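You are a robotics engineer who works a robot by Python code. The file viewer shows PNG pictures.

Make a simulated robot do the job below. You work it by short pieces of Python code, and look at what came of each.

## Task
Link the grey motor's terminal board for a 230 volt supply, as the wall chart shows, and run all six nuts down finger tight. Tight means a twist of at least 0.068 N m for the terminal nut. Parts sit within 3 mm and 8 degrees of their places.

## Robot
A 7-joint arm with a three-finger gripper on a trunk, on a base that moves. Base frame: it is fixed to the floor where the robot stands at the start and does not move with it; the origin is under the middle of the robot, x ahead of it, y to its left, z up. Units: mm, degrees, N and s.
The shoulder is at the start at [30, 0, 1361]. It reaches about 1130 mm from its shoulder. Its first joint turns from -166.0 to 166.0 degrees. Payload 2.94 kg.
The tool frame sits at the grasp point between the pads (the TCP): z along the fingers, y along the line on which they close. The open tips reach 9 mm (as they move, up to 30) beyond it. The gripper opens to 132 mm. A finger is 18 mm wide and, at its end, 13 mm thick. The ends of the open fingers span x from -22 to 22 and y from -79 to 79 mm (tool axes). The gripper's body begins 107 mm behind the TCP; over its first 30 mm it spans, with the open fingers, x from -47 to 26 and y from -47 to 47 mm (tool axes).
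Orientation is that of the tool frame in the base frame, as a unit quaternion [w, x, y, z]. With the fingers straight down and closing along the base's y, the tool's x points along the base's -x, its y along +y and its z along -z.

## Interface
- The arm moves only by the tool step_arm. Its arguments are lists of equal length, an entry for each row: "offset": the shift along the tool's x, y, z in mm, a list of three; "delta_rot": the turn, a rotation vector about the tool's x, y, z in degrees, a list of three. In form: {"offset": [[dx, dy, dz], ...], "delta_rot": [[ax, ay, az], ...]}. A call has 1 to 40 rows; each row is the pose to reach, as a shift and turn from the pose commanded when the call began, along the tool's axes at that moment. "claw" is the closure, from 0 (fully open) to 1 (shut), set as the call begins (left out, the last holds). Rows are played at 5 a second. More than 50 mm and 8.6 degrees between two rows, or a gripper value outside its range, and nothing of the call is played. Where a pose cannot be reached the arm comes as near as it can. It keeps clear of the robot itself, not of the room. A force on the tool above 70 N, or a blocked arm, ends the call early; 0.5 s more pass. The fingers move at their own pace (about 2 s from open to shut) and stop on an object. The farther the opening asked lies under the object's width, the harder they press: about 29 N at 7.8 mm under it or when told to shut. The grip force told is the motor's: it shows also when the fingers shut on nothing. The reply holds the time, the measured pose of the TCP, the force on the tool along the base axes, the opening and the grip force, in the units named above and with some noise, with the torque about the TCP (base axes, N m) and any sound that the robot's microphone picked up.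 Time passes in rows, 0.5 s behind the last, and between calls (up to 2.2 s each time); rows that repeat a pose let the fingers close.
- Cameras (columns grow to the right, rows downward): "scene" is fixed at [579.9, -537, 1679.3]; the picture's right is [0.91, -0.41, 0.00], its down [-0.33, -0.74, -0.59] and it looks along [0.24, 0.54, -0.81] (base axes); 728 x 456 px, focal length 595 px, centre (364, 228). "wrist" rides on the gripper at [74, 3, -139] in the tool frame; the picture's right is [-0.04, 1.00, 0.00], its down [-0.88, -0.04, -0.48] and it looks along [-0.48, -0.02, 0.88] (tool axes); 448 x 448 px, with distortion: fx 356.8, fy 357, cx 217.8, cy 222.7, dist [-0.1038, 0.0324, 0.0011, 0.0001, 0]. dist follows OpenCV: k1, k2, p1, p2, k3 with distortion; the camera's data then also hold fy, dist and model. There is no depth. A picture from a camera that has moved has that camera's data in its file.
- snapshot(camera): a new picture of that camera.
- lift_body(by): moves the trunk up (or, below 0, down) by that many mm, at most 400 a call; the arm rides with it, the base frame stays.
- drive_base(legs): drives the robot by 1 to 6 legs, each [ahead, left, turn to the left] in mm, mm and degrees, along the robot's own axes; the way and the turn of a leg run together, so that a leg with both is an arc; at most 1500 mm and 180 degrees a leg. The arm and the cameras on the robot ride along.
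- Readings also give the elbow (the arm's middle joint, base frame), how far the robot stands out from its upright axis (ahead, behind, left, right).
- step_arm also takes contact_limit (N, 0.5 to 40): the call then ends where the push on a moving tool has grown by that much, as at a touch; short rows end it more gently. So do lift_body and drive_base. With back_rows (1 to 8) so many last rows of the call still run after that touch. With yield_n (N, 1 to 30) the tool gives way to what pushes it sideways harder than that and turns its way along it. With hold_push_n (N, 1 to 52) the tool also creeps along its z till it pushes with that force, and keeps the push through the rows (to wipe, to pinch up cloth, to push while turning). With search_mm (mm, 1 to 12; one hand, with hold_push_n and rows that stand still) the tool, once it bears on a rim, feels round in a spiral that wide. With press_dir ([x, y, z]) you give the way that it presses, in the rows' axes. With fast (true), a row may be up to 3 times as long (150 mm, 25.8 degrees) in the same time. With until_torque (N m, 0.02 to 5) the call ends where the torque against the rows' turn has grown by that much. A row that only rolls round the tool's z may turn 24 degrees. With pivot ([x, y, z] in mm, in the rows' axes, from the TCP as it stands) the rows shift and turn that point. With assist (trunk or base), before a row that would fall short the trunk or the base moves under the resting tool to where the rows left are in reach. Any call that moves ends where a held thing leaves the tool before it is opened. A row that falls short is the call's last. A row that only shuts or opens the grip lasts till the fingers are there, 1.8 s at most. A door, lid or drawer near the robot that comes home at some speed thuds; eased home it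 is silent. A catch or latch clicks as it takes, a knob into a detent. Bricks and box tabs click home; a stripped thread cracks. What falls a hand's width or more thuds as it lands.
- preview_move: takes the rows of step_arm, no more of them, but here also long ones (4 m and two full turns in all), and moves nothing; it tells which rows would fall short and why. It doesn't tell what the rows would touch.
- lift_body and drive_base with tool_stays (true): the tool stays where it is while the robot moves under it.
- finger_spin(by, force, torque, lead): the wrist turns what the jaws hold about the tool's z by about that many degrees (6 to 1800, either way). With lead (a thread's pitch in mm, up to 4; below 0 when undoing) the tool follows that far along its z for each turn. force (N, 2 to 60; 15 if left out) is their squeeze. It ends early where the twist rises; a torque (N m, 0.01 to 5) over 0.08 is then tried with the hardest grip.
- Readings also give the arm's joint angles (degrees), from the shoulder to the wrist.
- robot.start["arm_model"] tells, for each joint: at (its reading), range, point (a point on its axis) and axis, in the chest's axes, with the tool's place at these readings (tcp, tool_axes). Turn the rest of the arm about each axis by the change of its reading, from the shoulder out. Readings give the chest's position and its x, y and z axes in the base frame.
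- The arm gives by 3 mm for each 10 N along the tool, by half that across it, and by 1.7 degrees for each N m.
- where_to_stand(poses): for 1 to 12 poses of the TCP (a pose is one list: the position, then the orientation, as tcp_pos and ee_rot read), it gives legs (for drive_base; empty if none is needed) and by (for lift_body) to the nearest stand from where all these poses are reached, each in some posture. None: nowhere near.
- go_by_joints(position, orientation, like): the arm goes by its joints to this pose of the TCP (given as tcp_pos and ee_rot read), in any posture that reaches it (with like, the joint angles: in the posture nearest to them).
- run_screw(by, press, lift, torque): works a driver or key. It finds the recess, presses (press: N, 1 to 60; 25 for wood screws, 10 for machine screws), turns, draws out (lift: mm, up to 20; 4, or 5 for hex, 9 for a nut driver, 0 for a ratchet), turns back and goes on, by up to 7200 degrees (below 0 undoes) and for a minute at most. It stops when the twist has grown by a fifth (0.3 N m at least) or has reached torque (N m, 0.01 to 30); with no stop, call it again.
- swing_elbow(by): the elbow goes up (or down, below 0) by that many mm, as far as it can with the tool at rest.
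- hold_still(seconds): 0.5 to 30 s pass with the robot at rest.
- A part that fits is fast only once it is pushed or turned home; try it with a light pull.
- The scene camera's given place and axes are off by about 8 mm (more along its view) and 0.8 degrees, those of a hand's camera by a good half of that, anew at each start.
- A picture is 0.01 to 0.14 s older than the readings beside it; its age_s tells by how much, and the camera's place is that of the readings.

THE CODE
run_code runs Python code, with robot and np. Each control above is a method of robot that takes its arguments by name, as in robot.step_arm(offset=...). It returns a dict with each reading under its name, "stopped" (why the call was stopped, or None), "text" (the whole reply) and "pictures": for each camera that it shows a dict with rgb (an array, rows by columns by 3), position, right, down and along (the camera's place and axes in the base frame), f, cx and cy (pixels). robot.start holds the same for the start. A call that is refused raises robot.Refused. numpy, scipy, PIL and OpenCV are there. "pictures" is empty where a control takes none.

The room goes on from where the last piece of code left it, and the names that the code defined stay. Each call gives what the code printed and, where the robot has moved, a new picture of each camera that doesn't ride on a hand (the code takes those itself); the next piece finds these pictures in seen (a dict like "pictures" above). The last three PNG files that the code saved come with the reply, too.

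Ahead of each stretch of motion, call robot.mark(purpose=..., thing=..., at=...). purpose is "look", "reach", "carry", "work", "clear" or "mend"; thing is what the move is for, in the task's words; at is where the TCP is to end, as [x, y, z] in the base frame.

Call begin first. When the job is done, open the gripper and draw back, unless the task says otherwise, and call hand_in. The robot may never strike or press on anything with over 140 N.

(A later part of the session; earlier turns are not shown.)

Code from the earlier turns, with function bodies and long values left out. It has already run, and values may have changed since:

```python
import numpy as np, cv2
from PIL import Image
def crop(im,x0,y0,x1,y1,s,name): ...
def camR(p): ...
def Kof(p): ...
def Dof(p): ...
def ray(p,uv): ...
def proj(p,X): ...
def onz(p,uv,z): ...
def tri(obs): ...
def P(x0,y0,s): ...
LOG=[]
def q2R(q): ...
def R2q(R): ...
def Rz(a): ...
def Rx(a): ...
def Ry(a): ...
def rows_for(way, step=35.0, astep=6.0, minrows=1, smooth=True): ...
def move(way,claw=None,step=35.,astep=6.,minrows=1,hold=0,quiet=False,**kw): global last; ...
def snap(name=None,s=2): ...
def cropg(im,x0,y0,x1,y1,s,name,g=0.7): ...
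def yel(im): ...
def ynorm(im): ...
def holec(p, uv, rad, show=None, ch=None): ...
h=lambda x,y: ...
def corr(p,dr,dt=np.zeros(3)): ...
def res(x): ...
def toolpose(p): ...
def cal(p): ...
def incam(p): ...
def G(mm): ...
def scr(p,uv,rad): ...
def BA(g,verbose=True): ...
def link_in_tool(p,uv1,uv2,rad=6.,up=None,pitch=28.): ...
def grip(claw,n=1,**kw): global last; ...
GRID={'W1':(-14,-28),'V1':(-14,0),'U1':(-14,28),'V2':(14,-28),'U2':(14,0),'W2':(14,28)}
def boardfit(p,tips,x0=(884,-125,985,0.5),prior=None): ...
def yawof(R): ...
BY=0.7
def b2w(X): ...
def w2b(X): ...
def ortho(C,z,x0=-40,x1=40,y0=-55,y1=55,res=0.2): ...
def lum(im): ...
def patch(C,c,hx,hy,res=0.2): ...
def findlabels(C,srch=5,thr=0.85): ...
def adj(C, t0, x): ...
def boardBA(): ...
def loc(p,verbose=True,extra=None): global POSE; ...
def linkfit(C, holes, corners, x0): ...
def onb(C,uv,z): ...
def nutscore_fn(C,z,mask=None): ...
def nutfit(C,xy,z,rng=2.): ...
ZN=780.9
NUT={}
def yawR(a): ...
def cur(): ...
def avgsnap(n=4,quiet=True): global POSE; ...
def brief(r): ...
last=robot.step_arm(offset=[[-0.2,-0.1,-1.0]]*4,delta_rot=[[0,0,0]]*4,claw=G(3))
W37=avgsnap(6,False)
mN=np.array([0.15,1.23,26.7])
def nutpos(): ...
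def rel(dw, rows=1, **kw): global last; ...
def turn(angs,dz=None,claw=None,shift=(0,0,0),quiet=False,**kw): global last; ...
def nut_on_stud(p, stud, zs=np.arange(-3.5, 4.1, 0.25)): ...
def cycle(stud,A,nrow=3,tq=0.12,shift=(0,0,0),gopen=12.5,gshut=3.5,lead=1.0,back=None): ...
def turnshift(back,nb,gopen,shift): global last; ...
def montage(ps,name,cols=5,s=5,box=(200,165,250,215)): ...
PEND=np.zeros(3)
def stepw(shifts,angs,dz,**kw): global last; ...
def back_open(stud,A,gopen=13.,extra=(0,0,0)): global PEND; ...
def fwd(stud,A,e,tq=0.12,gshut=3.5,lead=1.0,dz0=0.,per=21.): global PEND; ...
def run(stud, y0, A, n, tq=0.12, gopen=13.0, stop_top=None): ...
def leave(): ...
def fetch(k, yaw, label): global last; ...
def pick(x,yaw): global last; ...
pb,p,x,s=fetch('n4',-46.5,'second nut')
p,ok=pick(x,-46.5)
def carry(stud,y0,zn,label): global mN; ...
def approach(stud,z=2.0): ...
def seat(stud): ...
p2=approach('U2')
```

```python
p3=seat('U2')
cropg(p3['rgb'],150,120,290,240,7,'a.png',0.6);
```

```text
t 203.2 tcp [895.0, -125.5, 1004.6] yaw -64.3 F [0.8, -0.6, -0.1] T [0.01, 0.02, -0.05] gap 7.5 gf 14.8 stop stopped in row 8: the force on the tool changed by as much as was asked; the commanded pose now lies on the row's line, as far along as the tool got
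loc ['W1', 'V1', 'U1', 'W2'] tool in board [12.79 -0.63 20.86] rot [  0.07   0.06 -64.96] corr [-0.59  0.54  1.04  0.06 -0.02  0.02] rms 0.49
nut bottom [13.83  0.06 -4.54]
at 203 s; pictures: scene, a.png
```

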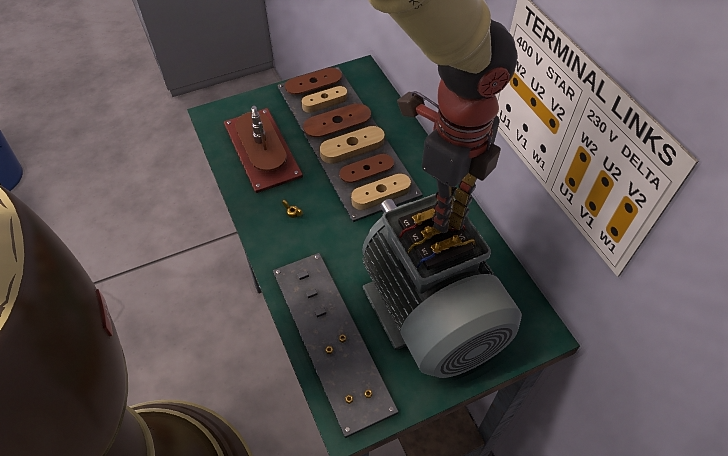

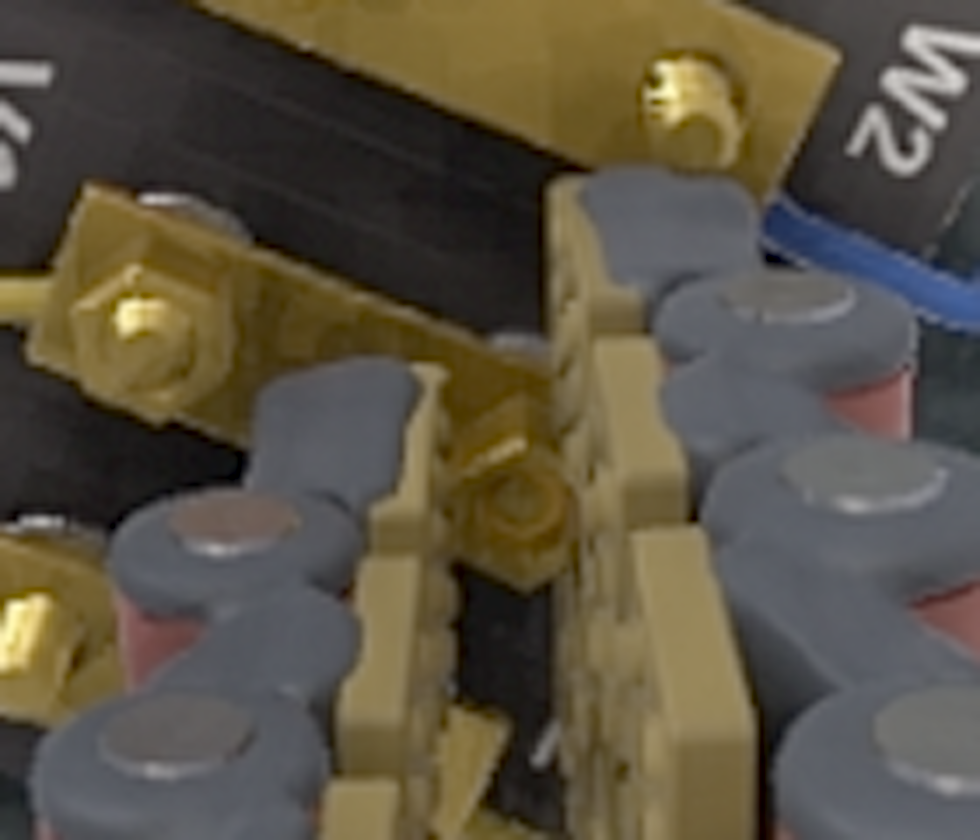

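```python
def start_thread(stud,A,label):
    global mN,PEND
    t,R=cur()
    robot.mark(purpose='work',thing=label,at=[float(v) for v in t+[0,0,-3.5]])
    nf=int(np.ceil(A/17.)); an=A*np.arange(1,nf+1)/nf
    turn([0]+list(an),dz=[0.7]+list(0.7+an/360),contact_limit=9,until_torque=0.15)
    mN=np.array([0.15,1.23,26.7]); PEND=np.zeros(3)
    p=avgsnap(4);loc(p);print(nutpos())
def run(stud,y0,A,n,tq=0.12,gopen=13.,zoff=-6.0,lead=1.0,first_dz=0.):
    dzc=first_dz
    for i in range(n):
        ynow=yawof(cur()[1])-BY; b=(y0-ynow+180)%360-180
        if abs(b-A)<1.0: b=A
        r1,p,e=back_open(stud,b,gopen,extra=(0,0,dzc))
        if r1['stopped']: print('return stopped',e);brief(r1);return 'ret'
        sc,a,top=nut_on_stud(p,stud,np.arange(-4,3.1,0.25)) if e is not None else (0,0,0)
        dzc=float(np.clip(0.25*(max(top,-3.3)+zoff-e[2]),-0.3,0.4)) if e is not None and sc<-0.4 else 0.
        r2=fwd(stud,A,e,tq,lead=lead)
        print('t %.0f'%r2['time_s'],'e',e,'top',top,a,'(%.2f)'%sc,'| yaw %.1f'%(yawof(q2R(r2['ee_rot']))-BY),'F',r2['wrist_force'],'Tz',r2['wrist_torque'][2],'gap',r2['finger_gap'],r2['grasp_force'],(r2['stopped'] or '')[:70],[l for l in r2['text'].split('\n') if 'sound' in l or 'heard' in l] or '')
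        if r2['stopped']: return 'fwd'
start_thread('U2',49,'run the nut down on stud U2')
HIST=[]
print(run('U2',-65.5,49,8,gopen=12.7,first_dz=1.2,lead=1.2))
montage(HIST,'a.png',cols=4,s=5)
```

```text
t 204.5 tcp [895.4, -123.7, 1006.2] yaw -113.4 F [0.1, 1.3, 1.1] T [0.0, 0.02, -0.03] gap 7.5 gf 14.7 stop None
loc ['V1', 'U1', 'W2'] tool in board [12.67  0.32 20.73] rot [  -0.04    0.17 -113.96] corr [-0.55 -0.67  0.02 -0.    0.01  0.12] rms 0.28
[13.81  0.   -5.97]
t 208 e [-0.43 -0.67 -5.62] top 0.5 12 (-0.52) | yaw -114.2 F [0.3, -0.5, 0.5] Tz 0.03 gap 7.3 21.9  
t 212 e [-0.12 -0.18 -6.4 ] top 0.5 12 (-0.61) | yaw -114.1 F [1.0, 1.4, 0.4] Tz -0.01 gap 7.4 20.8  
t 216 e [-0.68 -0.1  -5.43] top 0.0 12 (-0.56) | yaw -114.1 F [1.0, 1.3, 0.2] Tz 0.01 gap 7.7 20.4  
t 219 e [ 0.1   0.46 -5.85] top 0.0 12 (-0.64) | yaw -114.1 F [0.6, 1.0, 2.6] Tz 0.01 gap 7.4 19.8  
t 223 e [-0.14 -0.74 -6.04] top 0.0 12 (-0.56) | yaw -113.8 F [0.6, 0.3, 2.1] Tz 0.01 gap 9.2 18.0  
t 227 e [ 0.77 -0.4  -6.82] top -0.5 -30 (-0.61) | yaw -114.1 F [2.0, 0.1, 0.3] Tz -0.02 gap 7.7 16.3  
t 230 e [-0.25  0.06 -6.3 ] top -0.5 0 (-0.52) | yaw -114.2 F [0.4, 1.0, 0.4] Tz 0.03 gap 7.7 13.7  
t 235 e [-0.08 -0.44 -6.72] top -0.75 12 (-0.54) | yaw -114.2 F [1.9, 0.3, 0.3] Tz 0.01 gap 7.5 13.7  
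None
at 235 s; pictures: scene, a.png
```

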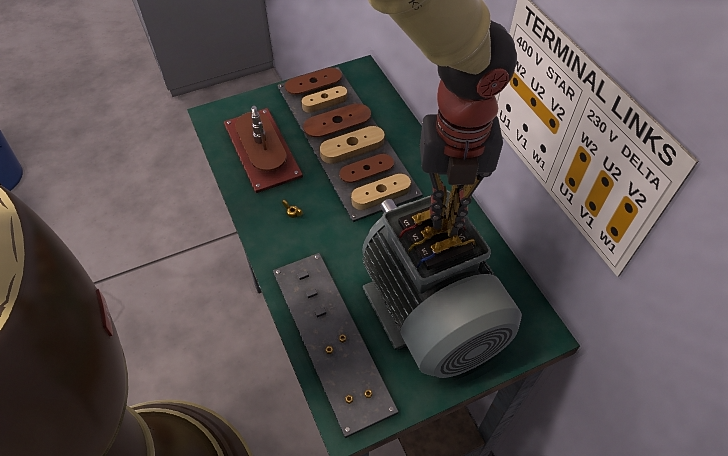

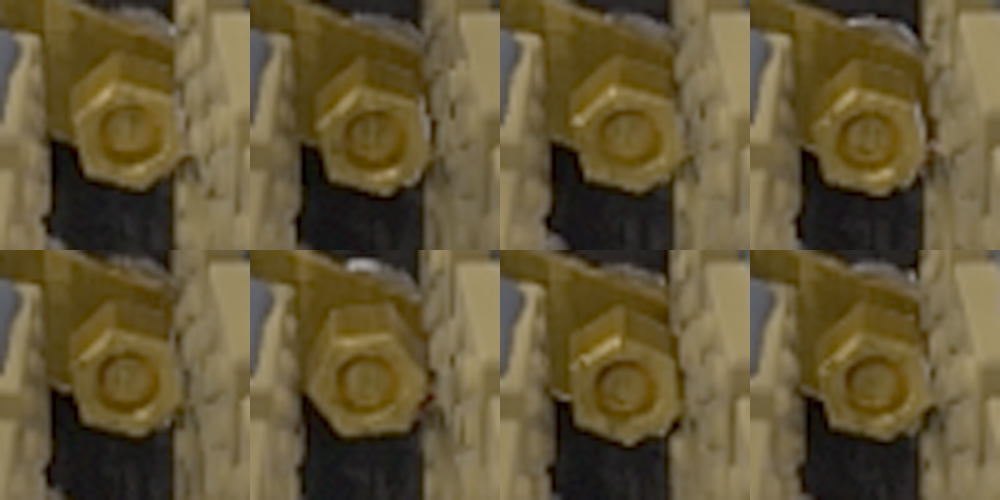

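```python
HIST=[]
print(run('U2',-65.5,49,22,gopen=12.7,lead=1.2))
montage(HIST[-10:],'a.png',cols=5,s=5)
```

```text
t 238 e [-0.25  0.68 -6.77] top -0.5 12 (-0.62) | yaw -114.4 F [-3.2, 1.5, -0.8] Tz 0.01 gap 7.7 13.9  
t 242 e [ 0.59 -0.32 -6.43] top -0.75 12 (-0.51) | yaw -114.4 F [1.1, -0.4, -0.1] Tz -0.01 gap 7.8 20.1  
t 246 e [-0.1  -0.22 -6.55] top -1.25 12 (-0.56) | yaw -114.1 F [-0.6, -1.6, -0.1] Tz 0.03 gap 7.3 21.7  
t 250 e [-0.21  0.52 -6.79] top -0.75 12 (-0.51) | yaw -114.1 F [0.1, 1.0, -0.8] Tz 0.03 gap 7.5 20.0  
t 254 e [ 0.65  0.03 -8.09] top -0.75 12 (-0.52) | yaw -114.2 F [0.7, 0.8, -0.4] Tz -0.01 gap 9.2 18.0  
t 257 e [-0.01  0.28 -7.54] top -1.0 -30 (-0.53) | yaw -114.4 F [1.1, 0.8, -0.1] Tz 0.03 gap 9.2 20.7  
t 261 e [-0.4  -0.39 -8.11] top -0.75 -24 (-0.38) | yaw -114.1 F [-1.1, 2.1, -0.6] Tz 0.04 gap 8.1 14.3  
t 265 e [-0.25 -0.14 -7.67] top -0.5 0 (-0.43) | yaw -114.0 F [-0.3, 0.1, 0.3] Tz 0.0 gap 7.6 13.5  
t 270 e [-0.02 -0.19 -8.67] top -0.5 12 (-0.40) | yaw -114.0 F [1.1, 2.8, -2.0] Tz -0.01 gap 7.6 13.3  
t 274 e [-0.12 -0.44 -7.47] top -0.75 12 (-0.40) | yaw -114.1 F [0.5, 0.0, 0.3] Tz -0.02 gap 7.5 13.5  
t 278 e [-0.87 -0.26 -8.13] top -0.25 6 (-0.32) | yaw -113.9 F [-0.7, -1.3, 0.2] Tz 0.04 gap 7.8 21.4  
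t 282 e [-0.14  0.21 -8.06] top -0.5 12 (-0.35) | yaw -114.1 F [0.4, 0.7, 0.1] Tz 0.02 gap 8.0 19.9  
t 286 e [ 0.11  0.23 -8.16] top -0.5 12 (-0.38) | yaw -114.3 F [-1.2, 1.5, -0.7] Tz -0.03 gap 6.8 21.0  
t 290 e [ 0.21 -0.38 -8.62] top -0.75 6 (-0.35) | yaw -114.2 F [-0.6, -2.2, -0.1] Tz 0.01 gap 7.4 13.2  
t 294 e [ 0.37  0.43 -9.  ] top -1.25 12 (-0.35) | yaw -114.3 F [-0.5, 1.4, 0.0] Tz 0.01 gap 7.4 13.6  
t 298 e [-0.2  -0.09 -8.78] top -0.75 18 (-0.31) | yaw -114.1 F [-0.5, -0.5, 2.9] Tz 0.03 gap 7.8 19.3  
t 302 e [ 0.39 -0.62 -8.84] top -0.75 12 (-0.32) | yaw -114.2 F [1.6, -0.3, 1.4] Tz 0.06 gap 7.4 19.4  
t 306 e [-0.49  0.28 -9.37] top -0.75 18 (-0.25) | yaw -93.9 F [0.1, -0.2, 0.9] Tz -0.03 gap 8.0 18.7 stopped in row 6: the torque grew by the amount asked; the commanded p 
fwd
at 306 s; pictures: scene, a.png
```

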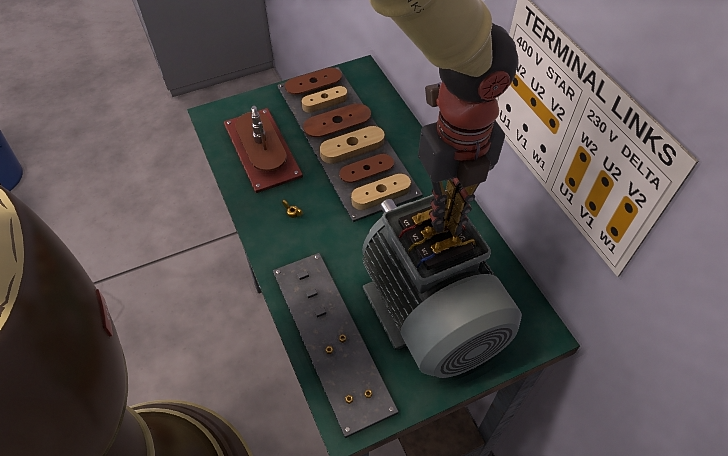

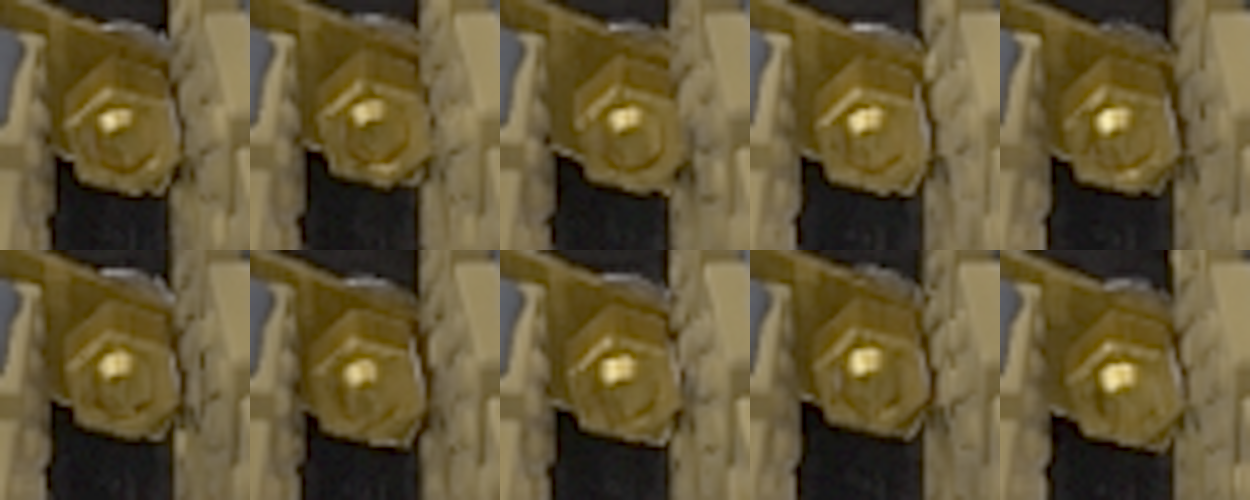

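```python
def snug(ymin,target=0.14,step=5.):
    out=[];ps=[avgsnap(4)]; first=True
    while True:
        room=(yawof(cur()[1])-BY-ymin+180)%360-180
        a=min(step,room)
        if a<1.5: res='room';break
        if first: turn([0,a/2,a,a],claw=G(0.5),quiet=True,contact_limit=12)
        else: turn([a/2,a,a],quiet=True,contact_limit=12)
        first=False
        out.append((round(yawof(q2R(last['ee_rot']))-BY,1),last['wrist_torque'][2],last['finger_gap'],last['grasp_force'],last['wrist_force']))
        print(out[-1],last['stopped'] or '')
        ps.append(avgsnap(4))
        if last['stopped']: res='stop';break
        if len(out)>1 and out[-1][1]>=target and out[-2][1]>=0.09: res='tight';break
        if len(out)>1 and out[-1][2]>out[0][2]+0.6: res='slip';break
    montage(ps,'a.png',cols=min(5,len(ps)),s=5)
    return res
print(snug(-114.5))
```

```text
(np.float64(-98.3), 0.11, 8.0, 18.6, [0.1, 1.9, 0.3]) 
(np.float64(-103.0), 0.1, 8.0, 18.8, [0.2, -0.4, 0.5]) 
(np.float64(-108.2), 0.12, 8.0, 19.0, [0.5, 0.8, -0.4]) 
(np.float64(-113.5), 0.08, 8.0, 19.5, [0.0, -0.1, 0.1]) 
room
at 309 s; pictures: scene, a.png
```

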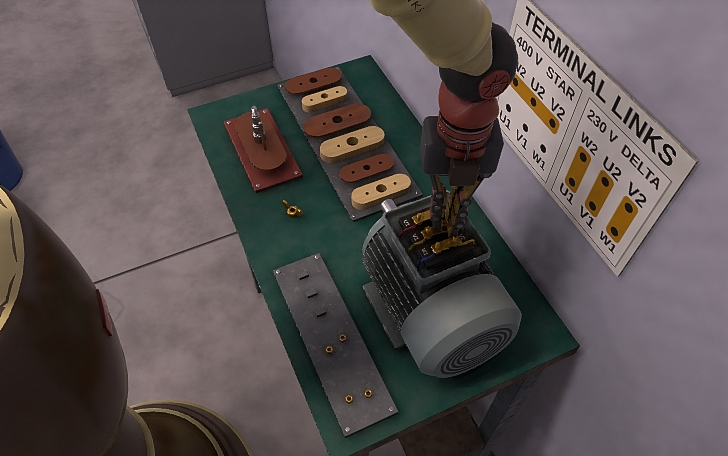

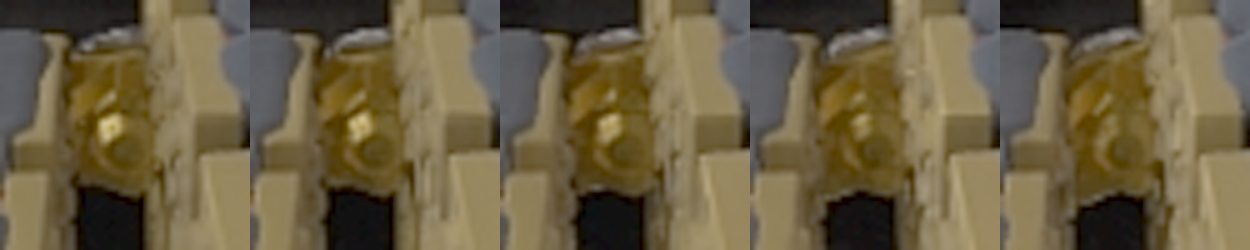

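```python
PEND=np.zeros(3)
r1,p,e=back_open('U2',26,12.7);brief(r1);print(e)
p=avgsnap(10);loc(p)
def nutview(p,stud,z=-3.0,name=None,res=0.04):
    g=GRID[stud]; o=ortho(p['C'],z,g[0]-10,g[0]+10,g[1]-10,g[1]+10,res)
    o=((o/255.)**0.55*255).astype(np.uint8); o=np.clip((o.astype(float)-60)*1.6,0,255).astype(np.uint8)
    return o
Image.fromarray(np.hstack([nutview(HIST[-2],'U2'),nutview(p,'U2')])).save('a.png')
```

```text
t 310.6 tcp [894.5, -124.9, 1001.5] yaw -86.8 F [0.2, -0.3, 0.5] T [0.01, 0.01, 0.01] gap 12.5 gf 0.6 stop None
[-0.71  0.14 -9.25]
loc ['W1', 'V1', 'U1', 'W2'] tool in board [12.09 -0.13 17.45] rot [  0.08   0.15 -87.5 ] corr [-0.8   0.28  1.32  0.05 -0.    0.  ] rms 0.56
at 311 s; pictures: scene, a.png
```

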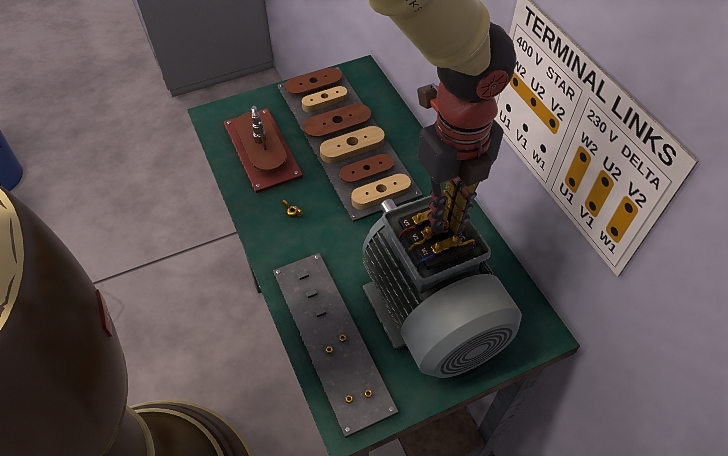

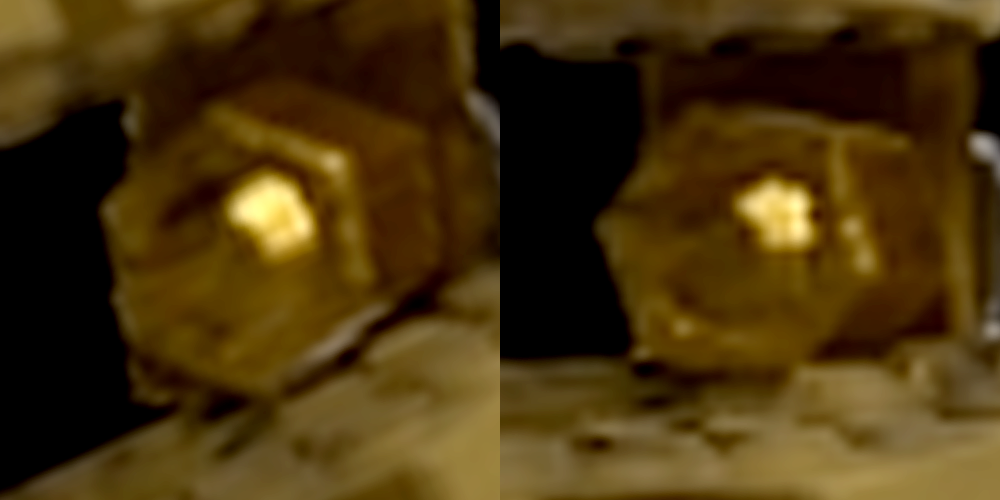

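```python
def regrip(stud,yaw,e):
    # open fingers: turn to yaw (board) and centre, then shut fully
    b=(yawof(cur()[1])-BY-yaw+180)%360-180
    s=np.clip(-0.8*(Rz(BY)@np.array([e[0],e[1],0])),-1.3,1.3)
    n=max(1,int(np.ceil(abs(b)/21)))
    stepw([s]*n,list(b*np.arange(1,n+1)/n),[0]*n,contact_limit=6)
    grip(1.0)
def snug(ymin,target=0.14,step=5.):
    out=[];ps=[avgsnap(4)]
    while True:
        room=(yawof(cur()[1])-BY-ymin+180)%360-180
        a=min(step,room)
        if a<1.5: res='room';break
        turn([a/2,a,a],quiet=True,contact_limit=12)
        out.append((round(float(yawof(q2R(last['ee_rot']))-BY),1),last['wrist_torque'][2],last['finger_gap'],last['grasp_force'],last['wrist_force']))
        print(out[-1],last['stopped'] or '')
        ps.append(avgsnap(4))
        if last['stopped']: res='stop';break
        if len(out)>1 and (out[-1][1]+out[-2][1])/2>=target: res='tight';break
        if len(out)>1 and out[-1][2]>out[0][2]+0.6: res='slip';break
    montage(ps,'a.png',cols=min(5,len(ps)),s=5)
    return res
regrip('U2',-100,e)
print(snug(-114.5))
```

```text
t 312.3 tcp [895.5, -125.7, 1001.4] yaw -99.5 F [0.5, -0.2, 0.4] T [-0.01, 0.02, 0.01] gap 7.3 gf 28.3 stop None
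    mean force: [-0.06, 0.25, 0.36]
(-104.8, 0.12, 7.3, 28.6, [-0.2, 1.0, 0.2]) 
(-109.8, 0.12, 7.3, 28.2, [0.4, 1.0, -0.1]) 
(-114.4, 0.13, 7.3, 29.2, [-1.8, 0.5, -0.2]) 
room
at 315 s; pictures: scene, a.png
```

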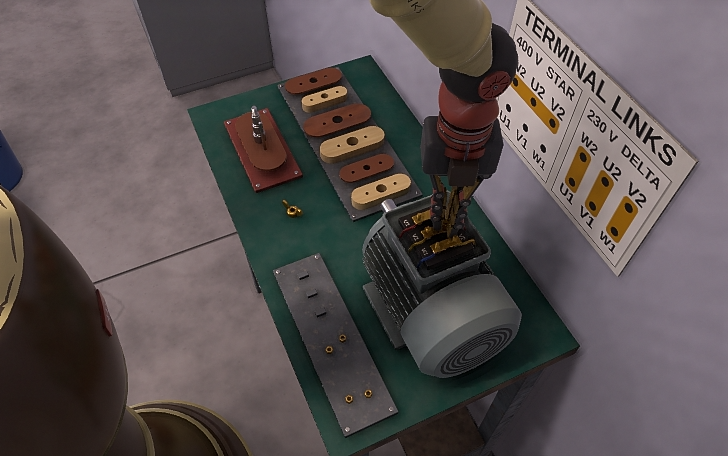

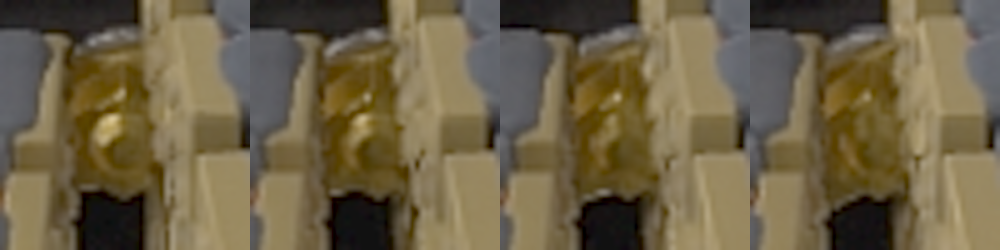

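```python
PEND=np.zeros(3)
r1,p,e=back_open('U2',49,12.7);brief(r1);print(e)
s=np.clip(-0.8*(Rz(BY)@np.array([e[0],e[1],0])),-1.3,1.3)
stepw([s]*4,[0]*4,[0]*4,claw=1.0);brief(last)
print(snug(-114.5,target=0.16,step=7))
```

```text
t 316.6 tcp [895.8, -126.5, 1000.6] yaw -64.8 F [0.1, 0.5, 0.8] T [0.0, 0.02, -0.02] gap 12.5 gf 0.1 stop None
[ 0.29 -0.17 -9.75]
t 317.9 tcp [895.3, -126.2, 1000.6] yaw -64.5 F [-1.3, 0.3, -0.7] T [0.08, -0.01, 0.06] gap 8.4 gf 28.8 stop None
    mean force: [-0.74, 1.01, 0.14]
(-72.3, 0.15, 8.4, 29.3, [-0.7, 0.2, -0.7]) 
(-79.2, 0.18, 8.4, 29.0, [0.7, 0.6, -0.3]) 
tight
at 320 s; pictures: scene, a.png
```

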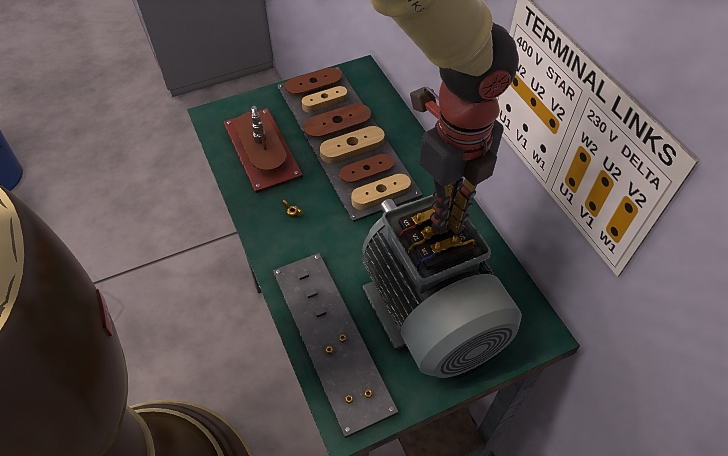

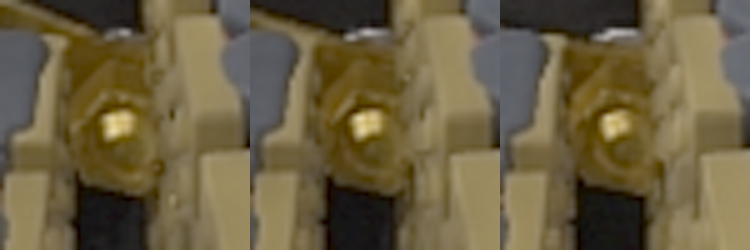

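```python
pb,p,x,s=fetch('n6',-106.7,'third nut')
Image.fromarray(np.hstack([nutview(pb,'V1'),nutview(pb,'U2')])).save('a.png')
pbs=[pb]
if s>0.85:
    p,ok=pick(x,-106.7);print(ok)
Image.fromarray(np.hstack([cropg(q['rgb'],200,165,250,215,11,None,0.6) for q in (W37,p)])).save('b.png')
```

```text
t 320.3 tcp [893.7, -125.2, 1001.6] yaw -79.1 F [0.2, 0.4, 0.3] T [-0.01, 0.01, 0.01] gap 13.2 gf 0.0 stop None
    mean force: [0.11, 0.27, -0.22]
loc ['W1', 'V1', 'U1', 'W2'] tool in board [ 3.33  0.55 59.83] rot [  0.23   0.29 -82.26] corr [-0.83  0.61  0.57  0.04 -0.   -0.01] rms 0.42
t 325.6 tcp [692.5, -239.9, 815.6] yaw -106.8 F [0.6, 1.0, 0.0] T [-0.01, -0.01, 0.01] gap 18.5 gf 0.0 stop None
nut [ 692.62 -239.27   14.82] 0.9399357308202207
t 327.6 tcp [691.9, -238.9, 798.8] yaw -105.1 F [0.1, 0.1, 0.0] T [0.01, 0.01, 0.03] gap 18.5 gf 0.1 stop stopped in row 7: the force on the tool changed by as much as was asked; the commanded pose now lies on the row's line, as far along as the tool got
in tool [ 0.04  0.35 -0.17] 0.9211402986219245
t 329.1 tcp [690.6, -238.9, 799.5] yaw -105.1 F [0.6, -0.2, -0.2] T [0.0, 0.0, -0.01] gap 7.3 gf 22.6 stop None
    mean force: [0.15, 0.0, -0.24]
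True
at 329 s; pictures: scene, a.png, b.png
```

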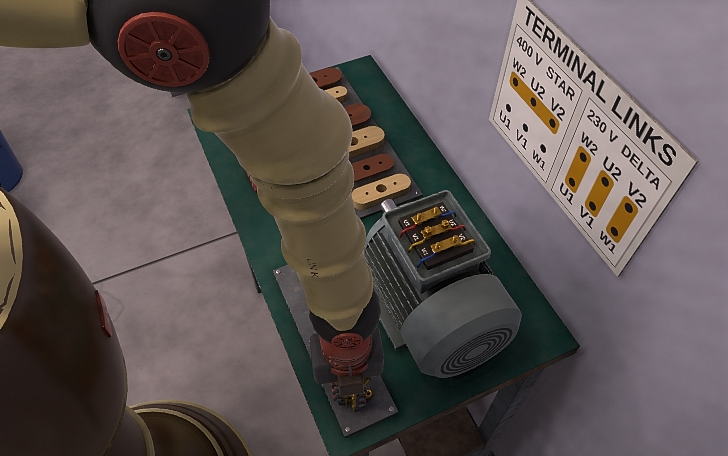

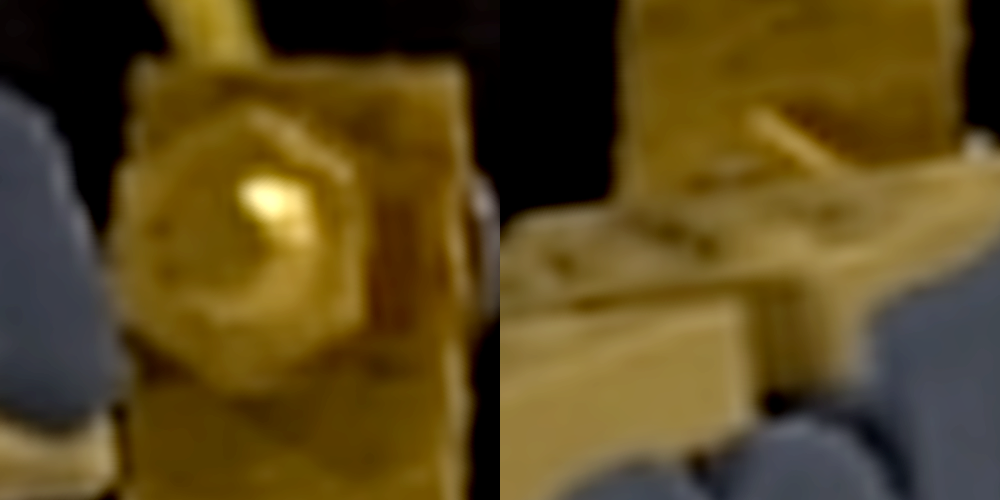

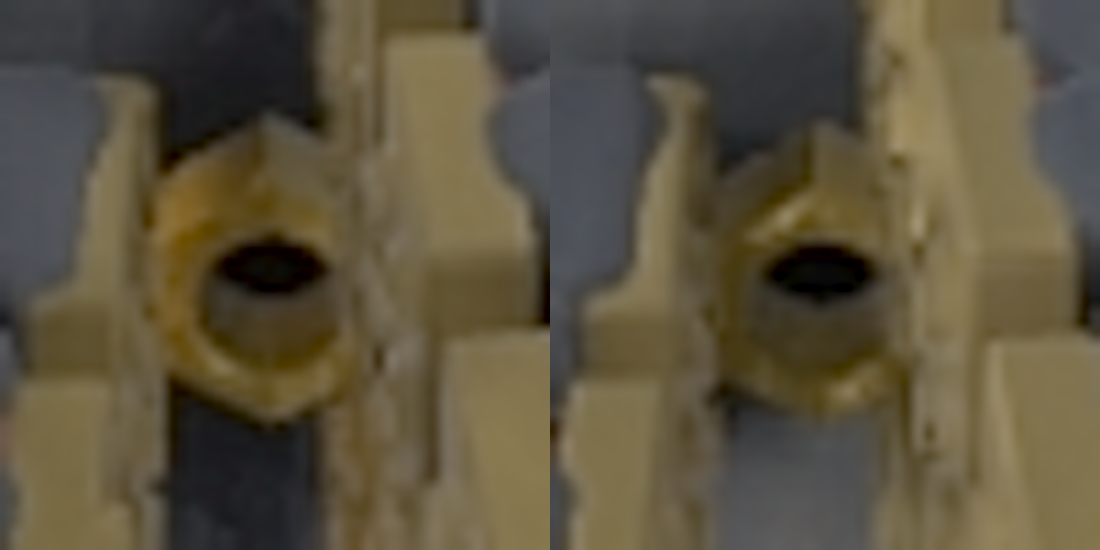

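```python
p1=carry('V2',-98,26.2,'third nut onto stud V2')
p2=approach('V2')
e=nutpos()-[*GRID['V2'],0]
if np.hypot(e[0],e[1])<1.2 and e[2]>0.7:
    p3=seat('V2')
cropg(LOG[-1]['rgb'],110,60,340,260,5,'a.png');
```

```text
t 333.3 tcp [894.9, -153.6, 1020.0] yaw -97.7 F [-0.4, 0.5, 0.1] T [-0.02, -0.01, -0.01] gap 7.3 gf 22.5 stop None
loc ['W1', 'V1', 'U1', 'U2', 'W2'] tool in board [ 12.09 -27.48  35.38] rot [  0.02  -0.17 -98.33] corr [-0.38  0.71  0.8   0.05  0.01  0.02] rms 0.39
nut bottom [ 13.38 -27.55   9.19]
t 334.2 tcp [895.7, -152.3, 1014.3] yaw -97.7 F [1.0, -0.2, 0.2] T [-0.02, 0.0, 0.0] gap 7.3 gf 22.7 stop None
loc ['W1', 'V1', 'U1', 'U2', 'W2'] tool in board [ 12.52 -28.32  29.45] rot [  0.02  -0.24 -98.35] corr [-0.39 -0.09  0.4   0.04  0.    0.06] rms 0.28
nut bottom [ 13.83 -28.42   3.25]
t 336.7 tcp [895.2, -152.5, 1005.9] yaw -97.7 F [0.1, 1.3, -0.2] T [0.04, -0.05, 0.02] gap 7.3 gf 23.1 stop stopped in row 9: the force on the tool changed by as much as was asked; the commanded pose now lies on the row's line, as far along as the tool got
loc ['W1', 'V1', 'U1', 'U2', 'W2'] tool in board [ 12.54 -27.76  21.51] rot [  0.04  -0.23 -98.35] corr [-0.22 -0.23  0.31  0.04 -0.    0.08] rms 0.32
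nut bottom [ 13.86 -27.85  -4.69]
at 337 s; pictures: scene, a.png
```

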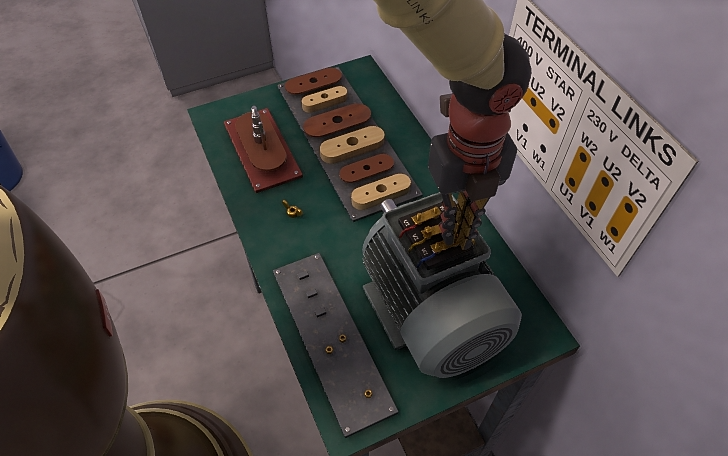

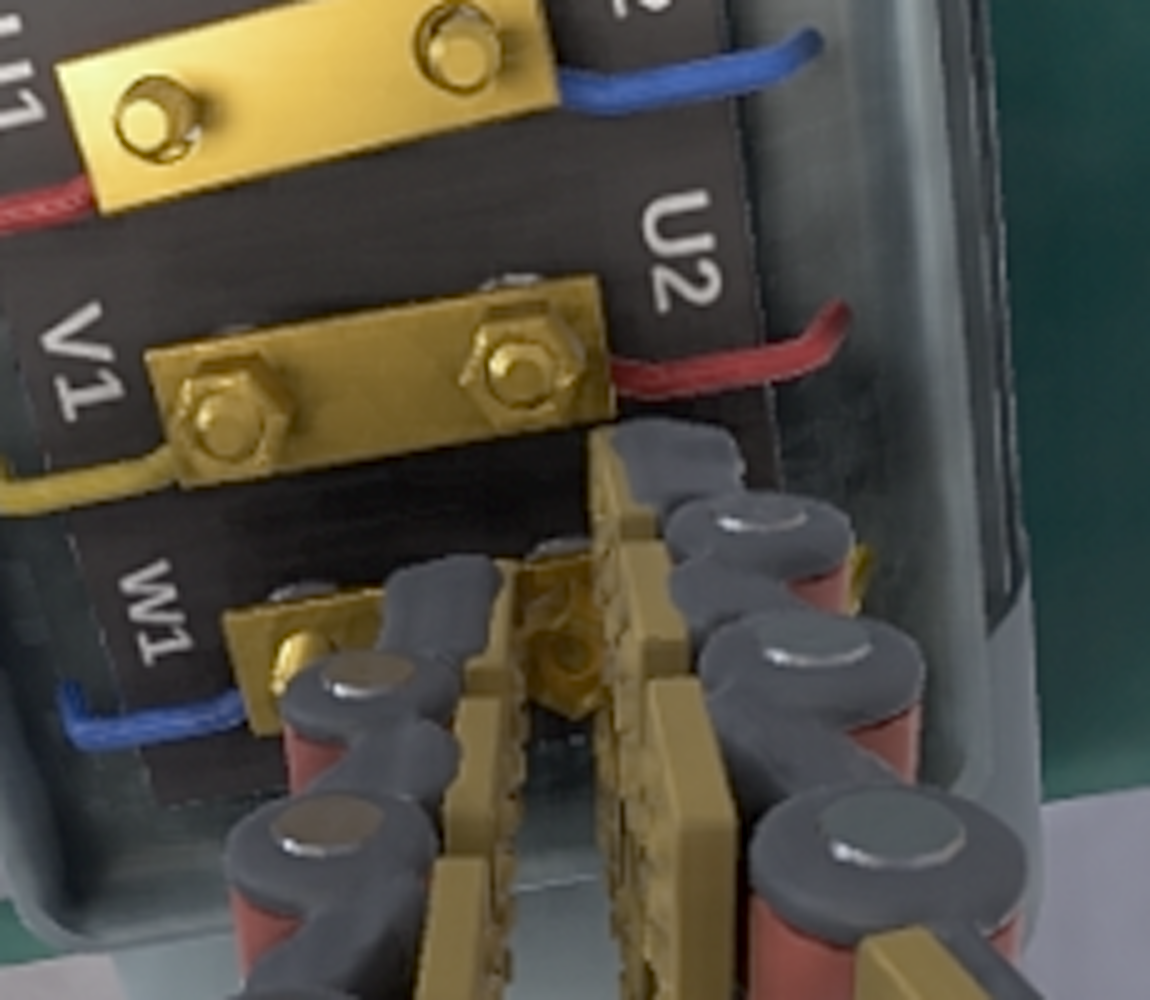

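```python
TURNED=0.
def run(stud,y0,A,n,tq=0.12,gopen=12.7,eff=None,first_dz=0.):
    global TURNED
    dzc=first_dz; eff=A if eff is None else eff
    for i in range(n):
        ynow=yawof(cur()[1])-BY; b=(y0-ynow+180)%360-180
        if abs(b-A)<1.0: b=A
        r1,p,e=back_open(stud,b,gopen,extra=(0,0,dzc))
        if r1['stopped']: print('return stopped',e);brief(r1);return 'ret'
        zt=max(-5.0-TURNED/360,-9.0)
        dzc=float(np.clip(0.3*(zt-e[2]),-0.3,0.4)) if e is not None else 0.
        r2=fwd(stud,A,e,tq,lead=eff/A); TURNED+=eff
        print('t %.0f'%r2['time_s'],'%d'%TURNED,'e',e,'Fo %.1f'%np.linalg.norm(r1['wrist_force']),'| yaw %.1f'%(yawof(q2R(r2['ee_rot']))-BY),'F',r2['wrist_force'],'Tz',r2['wrist_torque'][2],'gap',r2['finger_gap'],r2['grasp_force'],(r2['stopped'] or '')[:70],[l for l in r2['text'].split('\n') if 'sound' in l or 'heard' in l] or '')
        if r2['stopped']: return 'fwd'
start_thread('V2',60,'run the nut down on stud V2');TURNED=60.
HIST=[]
print(run('V2',-98.3,60,30,first_dz=0.8))
montage(HIST[::3]+HIST[-1:],'a.png',cols=5,s=5)
```

```text
t 338.2 tcp [896.7, -152.1, 1005.1] yaw -157.5 F [0.8, -0.9, 2.3] T [0.03, -0.02, 0.0] gap 7.3 gf 22.4 stop None
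loc ['V1', 'U2', 'W2'] tool in board [ 13.18 -26.64  21.16] rot [   0.09   -0.17 -158.16] corr [-1.12  0.66  0.63  0.01 -0.01 -0.04] rms 0.45
[ 13.82 -27.78  -5.54]
t 342 120 e [-0.37  0.12 -5.6 ] Fo 0.5 | yaw -158.2 F [-1.5, -0.7, 2.2] Tz 0.0 gap 7.0 21.5  
t 346 180 e [-1.38  0.32 -5.47] Fo 0.8 | yaw -158.3 F [-0.5, -2.6, 0.2] Tz 0.01 gap 7.0 21.8  
t 350 240 e [-0.18  0.7  -5.17] Fo 0.8 | yaw -158.6 F [-0.5, 0.0, -1.0] Tz 0.01 gap 7.2 21.9  
t 354 300 e [ 0.41  0.49 -5.79] Fo 1.0 | yaw -158.1 F [1.8, 4.3, 1.2] Tz 0.01 gap 7.1 22.0  
t 359 360 e [ 0.22  0.39 -5.77] Fo 0.5 | yaw -158.4 F [1.5, 2.6, 1.1] Tz -0.02 gap 6.9 21.1  
t 362 420 e [-0.16  0.26 -6.63] Fo 0.4 | yaw -158.2 F [0.6, 1.4, 0.4] Tz -0.01 gap 7.0 21.0  
t 366 480 e [-0.59 -0.25 -6.1 ] Fo 1.2 | yaw -158.3 F [-1.7, 3.1, -1.0] Tz -0.02 gap 6.9 21.7  
t 370 540 e [ 0.17  0.36 -6.06] Fo 1.5 | yaw -158.4 F [0.9, 2.0, 2.0] Tz -0.05 gap 7.2 22.0  
t 373 600 e [-0.52 -0.47 -6.97] Fo 0.8 | yaw -158.3 F [1.2, 1.4, -0.2] Tz 0.02 gap 7.4 21.5  
t 378 660 e [-0.   -0.58 -6.49] Fo 0.5 | yaw -158.1 F [-1.0, -2.8, 0.0] Tz -0.02 gap 7.0 21.5  
t 382 720 e [ 0.08  0.51 -6.72] Fo 0.9 | yaw -158.3 F [-1.9, 2.0, 0.3] Tz 0.01 gap 7.1 21.4  
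t 386 780 e [ 0.79  0.26 -7.3 ] Fo 0.5 | yaw -158.3 F [-1.8, -0.9, 0.1] Tz -0.01 gap 7.1 21.5  
t 390 840 e [ 0.35  0.16 -7.17] Fo 0.7 | yaw -158.2 F [-1.6, 0.4, -0.8] Tz 0.04 gap 7.0 21.5  
t 394 900 e [ 0.79  0.36 -6.88] Fo 0.9 | yaw -158.4 F [0.3, 1.1, 1.7] Tz -0.01 gap 7.4 20.8  
t 397 960 e [-0.17  0.45 -7.42] Fo 0.6 | yaw -158.1 F [-1.9, 2.3, -0.1] Tz 0.02 gap 7.3 22.0  
t 402 1020 e [-0.49 -0.87 -6.78] Fo 1.0 | yaw -158.3 F [-1.1, 2.1, 1.0] Tz 0.02 gap 7.3 22.0  
t 406 1080 e [-0.67 -0.49 -7.91] Fo 0.7 | yaw -158.4 F [-2.8, 0.1, 2.2] Tz 0.0 gap 7.2 20.9  
t 410 1140 e [ 0.14 -0.08 -8.52] Fo 0.6 | yaw -158.4 F [1.1, 1.0, 2.7] Tz 0.01 gap 7.2 21.5  
t 414 1200 e [ 0.67 -0.15 -9.35] Fo 0.4 | yaw -158.3 F [1.1, 3.3, -0.9] Tz 0.04 gap 7.0 21.0  
t 418 1260 e [ 0.28 -0.08 -8.77] Fo 0.5 | yaw -158.6 F [0.5, 1.2, 0.3] Tz 0.01 gap 7.4 21.8  
t 422 1320 e [-0.14 -0.89 -8.98] Fo 0.5 | yaw -158.4 F [-2.0, -1.0, 0.5] Tz 0.02 gap 7.2 21.9  
t 425 1380 e [ 0.24  0.13 -9.03] Fo 0.8 | yaw -158.4 F [2.6, 1.7, -0.6] Tz 0.06 gap 7.1 21.9  
t 429 1440 e [-0.37 -0.48 -8.6 ] Fo 0.5 | yaw -158.0 F [-1.2, 0.2, 2.4] Tz 0.04 gap 7.5 21.6  
t 433 1500 e [ 0.26  0.44 -8.31] Fo 1.0 | yaw -112.7 F [0.6, 0.2, 0.9] Tz -0.07 gap 7.5 21.9 stopped in row 6: the torque grew by the amount asked; the commanded p 
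fwd
at 433 s; pictures: scene, a.png
```

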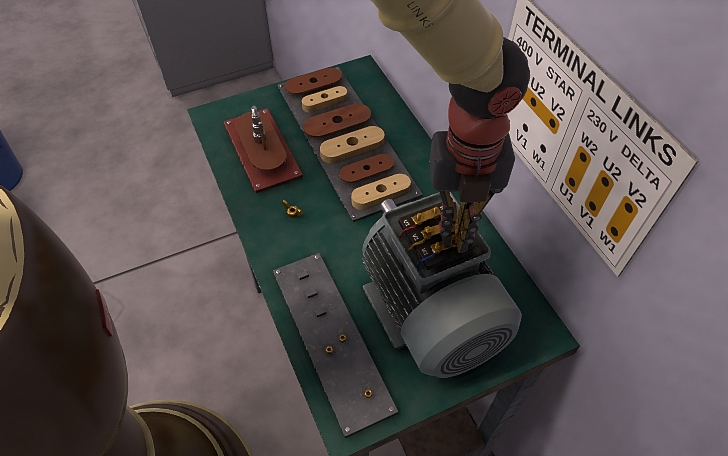

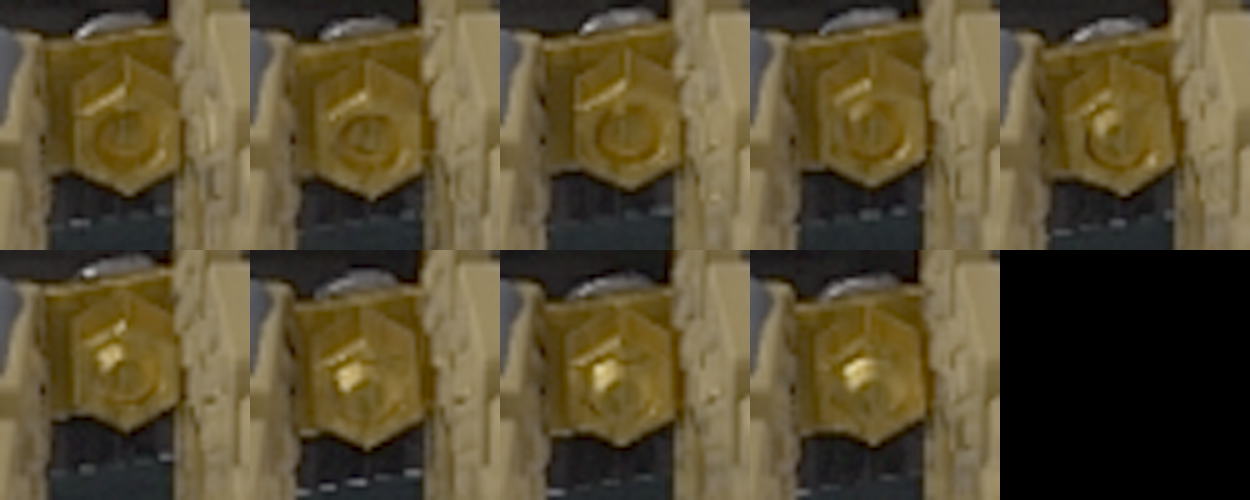

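```python
def snug(ymin,target=0.15,step=8.):
    out=[];ps=[avgsnap(4)]
    while True:
        room=(yawof(cur()[1])-BY-ymin+180)%360-180
        a=min(step,room)
        if a<1.5: res='room';break
        turn([a/2,a,a],quiet=True,contact_limit=12,claw=1.0)
        out.append((round(float(yawof(q2R(last['ee_rot']))-BY),1),last['wrist_torque'][2],last['finger_gap'],last['grasp_force'],last['wrist_force']))
        print(out[-1],last['stopped'] or '')
        ps.append(avgsnap(4))
        if last['stopped']: res='stop';break
        if len(out)>1 and (out[-1][1]+out[-2][1])/2>=target: res='tight';break
        if len(out)>1 and out[-1][2]>out[0][2]+0.6: res='slip';break
    montage(ps,'a.png',cols=min(5,len(ps)),s=5)
    return res
print(snug(-167))
```

```text
(-120.5, 0.06, 7.5, 21.0, [1.0, 0.4, 0.4]) 
(-128.9, 0.1, 7.7, 21.7, [-0.5, 0.9, 3.0]) 
(-136.5, 0.14, 7.7, 22.1, [1.3, 1.3, 1.0]) 
(-144.3, 0.14, 7.7, 21.9, [0.2, 1.0, 0.0]) 
(-152.6, 0.16, 7.7, 22.5, [0.6, 0.5, -0.5]) 
tight
at 437 s; pictures: scene, a.png
```

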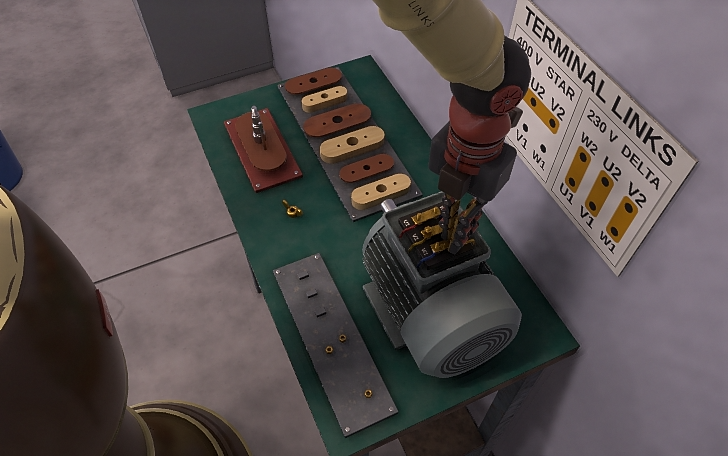

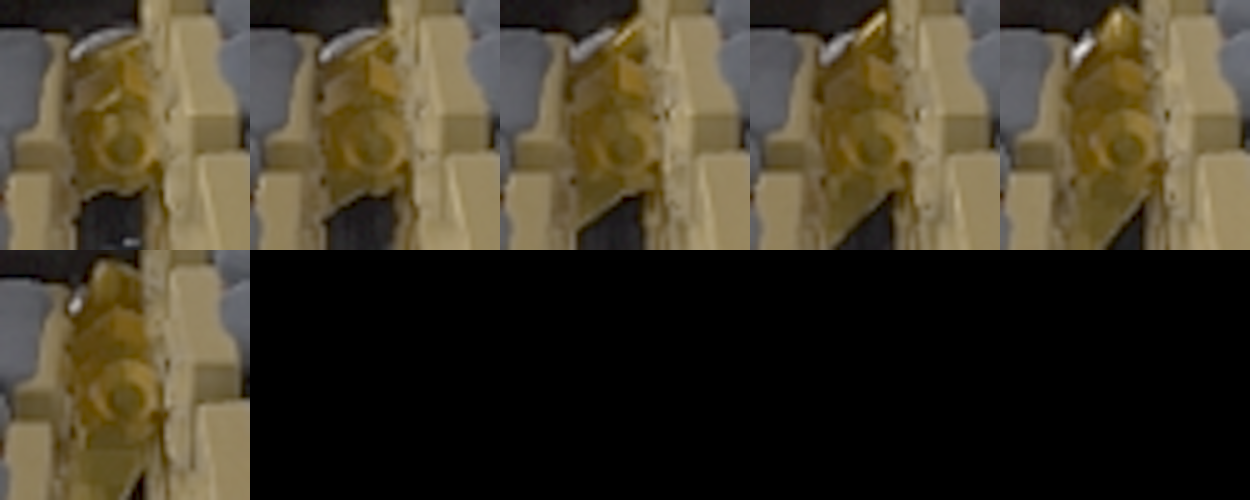

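```python
pb,p,x,s=fetch('n2',2.2,'fourth nut')
pbs.append(pb)
cropg(pb['rgb'],100,60,340,260,5,'a.png');
if s>0.85:
    p,ok=pick(x,2.2);print(ok)
Image.fromarray(np.hstack([cropg(q['rgb'],200,165,250,215,11,None,0.6) for q in (W37,p)])).save('b.png')
```

```text
t 437.5 tcp [895.0, -153.2, 1000.8] yaw -152.3 F [-0.9, -0.1, -0.2] T [0.02, 0.02, -0.03] gap 14.1 gf 0.2 stop None
    mean force: [0.99, 0.49, -0.18]
loc ['V1', 'U1', 'V2', 'U2', 'W2'] tool in board [  4.85 -27.44  59.1 ] rot [   0.63   -0.3  -133.91] corr [-0.82  0.79  1.22  0.   -0.04  0.02] rms 0.64
t 445.8 tcp [723.1, -139.9, 815.7] yaw 2.1 F [0.3, 0.1, 0.1] T [-0.04, 0.02, 0.01] gap 18.2 gf 0.1 stop None
nut [ 721.16 -140.78    2.  ] 0.9338994602011678
t 447.9 tcp [720.1, -142.5, 799.4] yaw 2.1 F [-0.4, -0.2, 1.0] T [-0.02, 0.0, 0.02] gap 18.2 gf 0.0 stop stopped in row 8: the force on the tool changed by as much as was asked; the commanded pose now lies on the row's line, as far along as the tool got
in tool [-2.41  0.14  0.16] 0.9414797169246102
t 449.1 tcp [721.5, -142.3, 799.9] yaw 2.5 F [-0.6, 0.6, -0.1] T [0.0, 0.01, 0.01] gap 10.0 gf 23.9 stop None
    mean force: [0.12, 0.03, -0.19]
False
at 449 s; pictures: scene, a.png, b.png
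```

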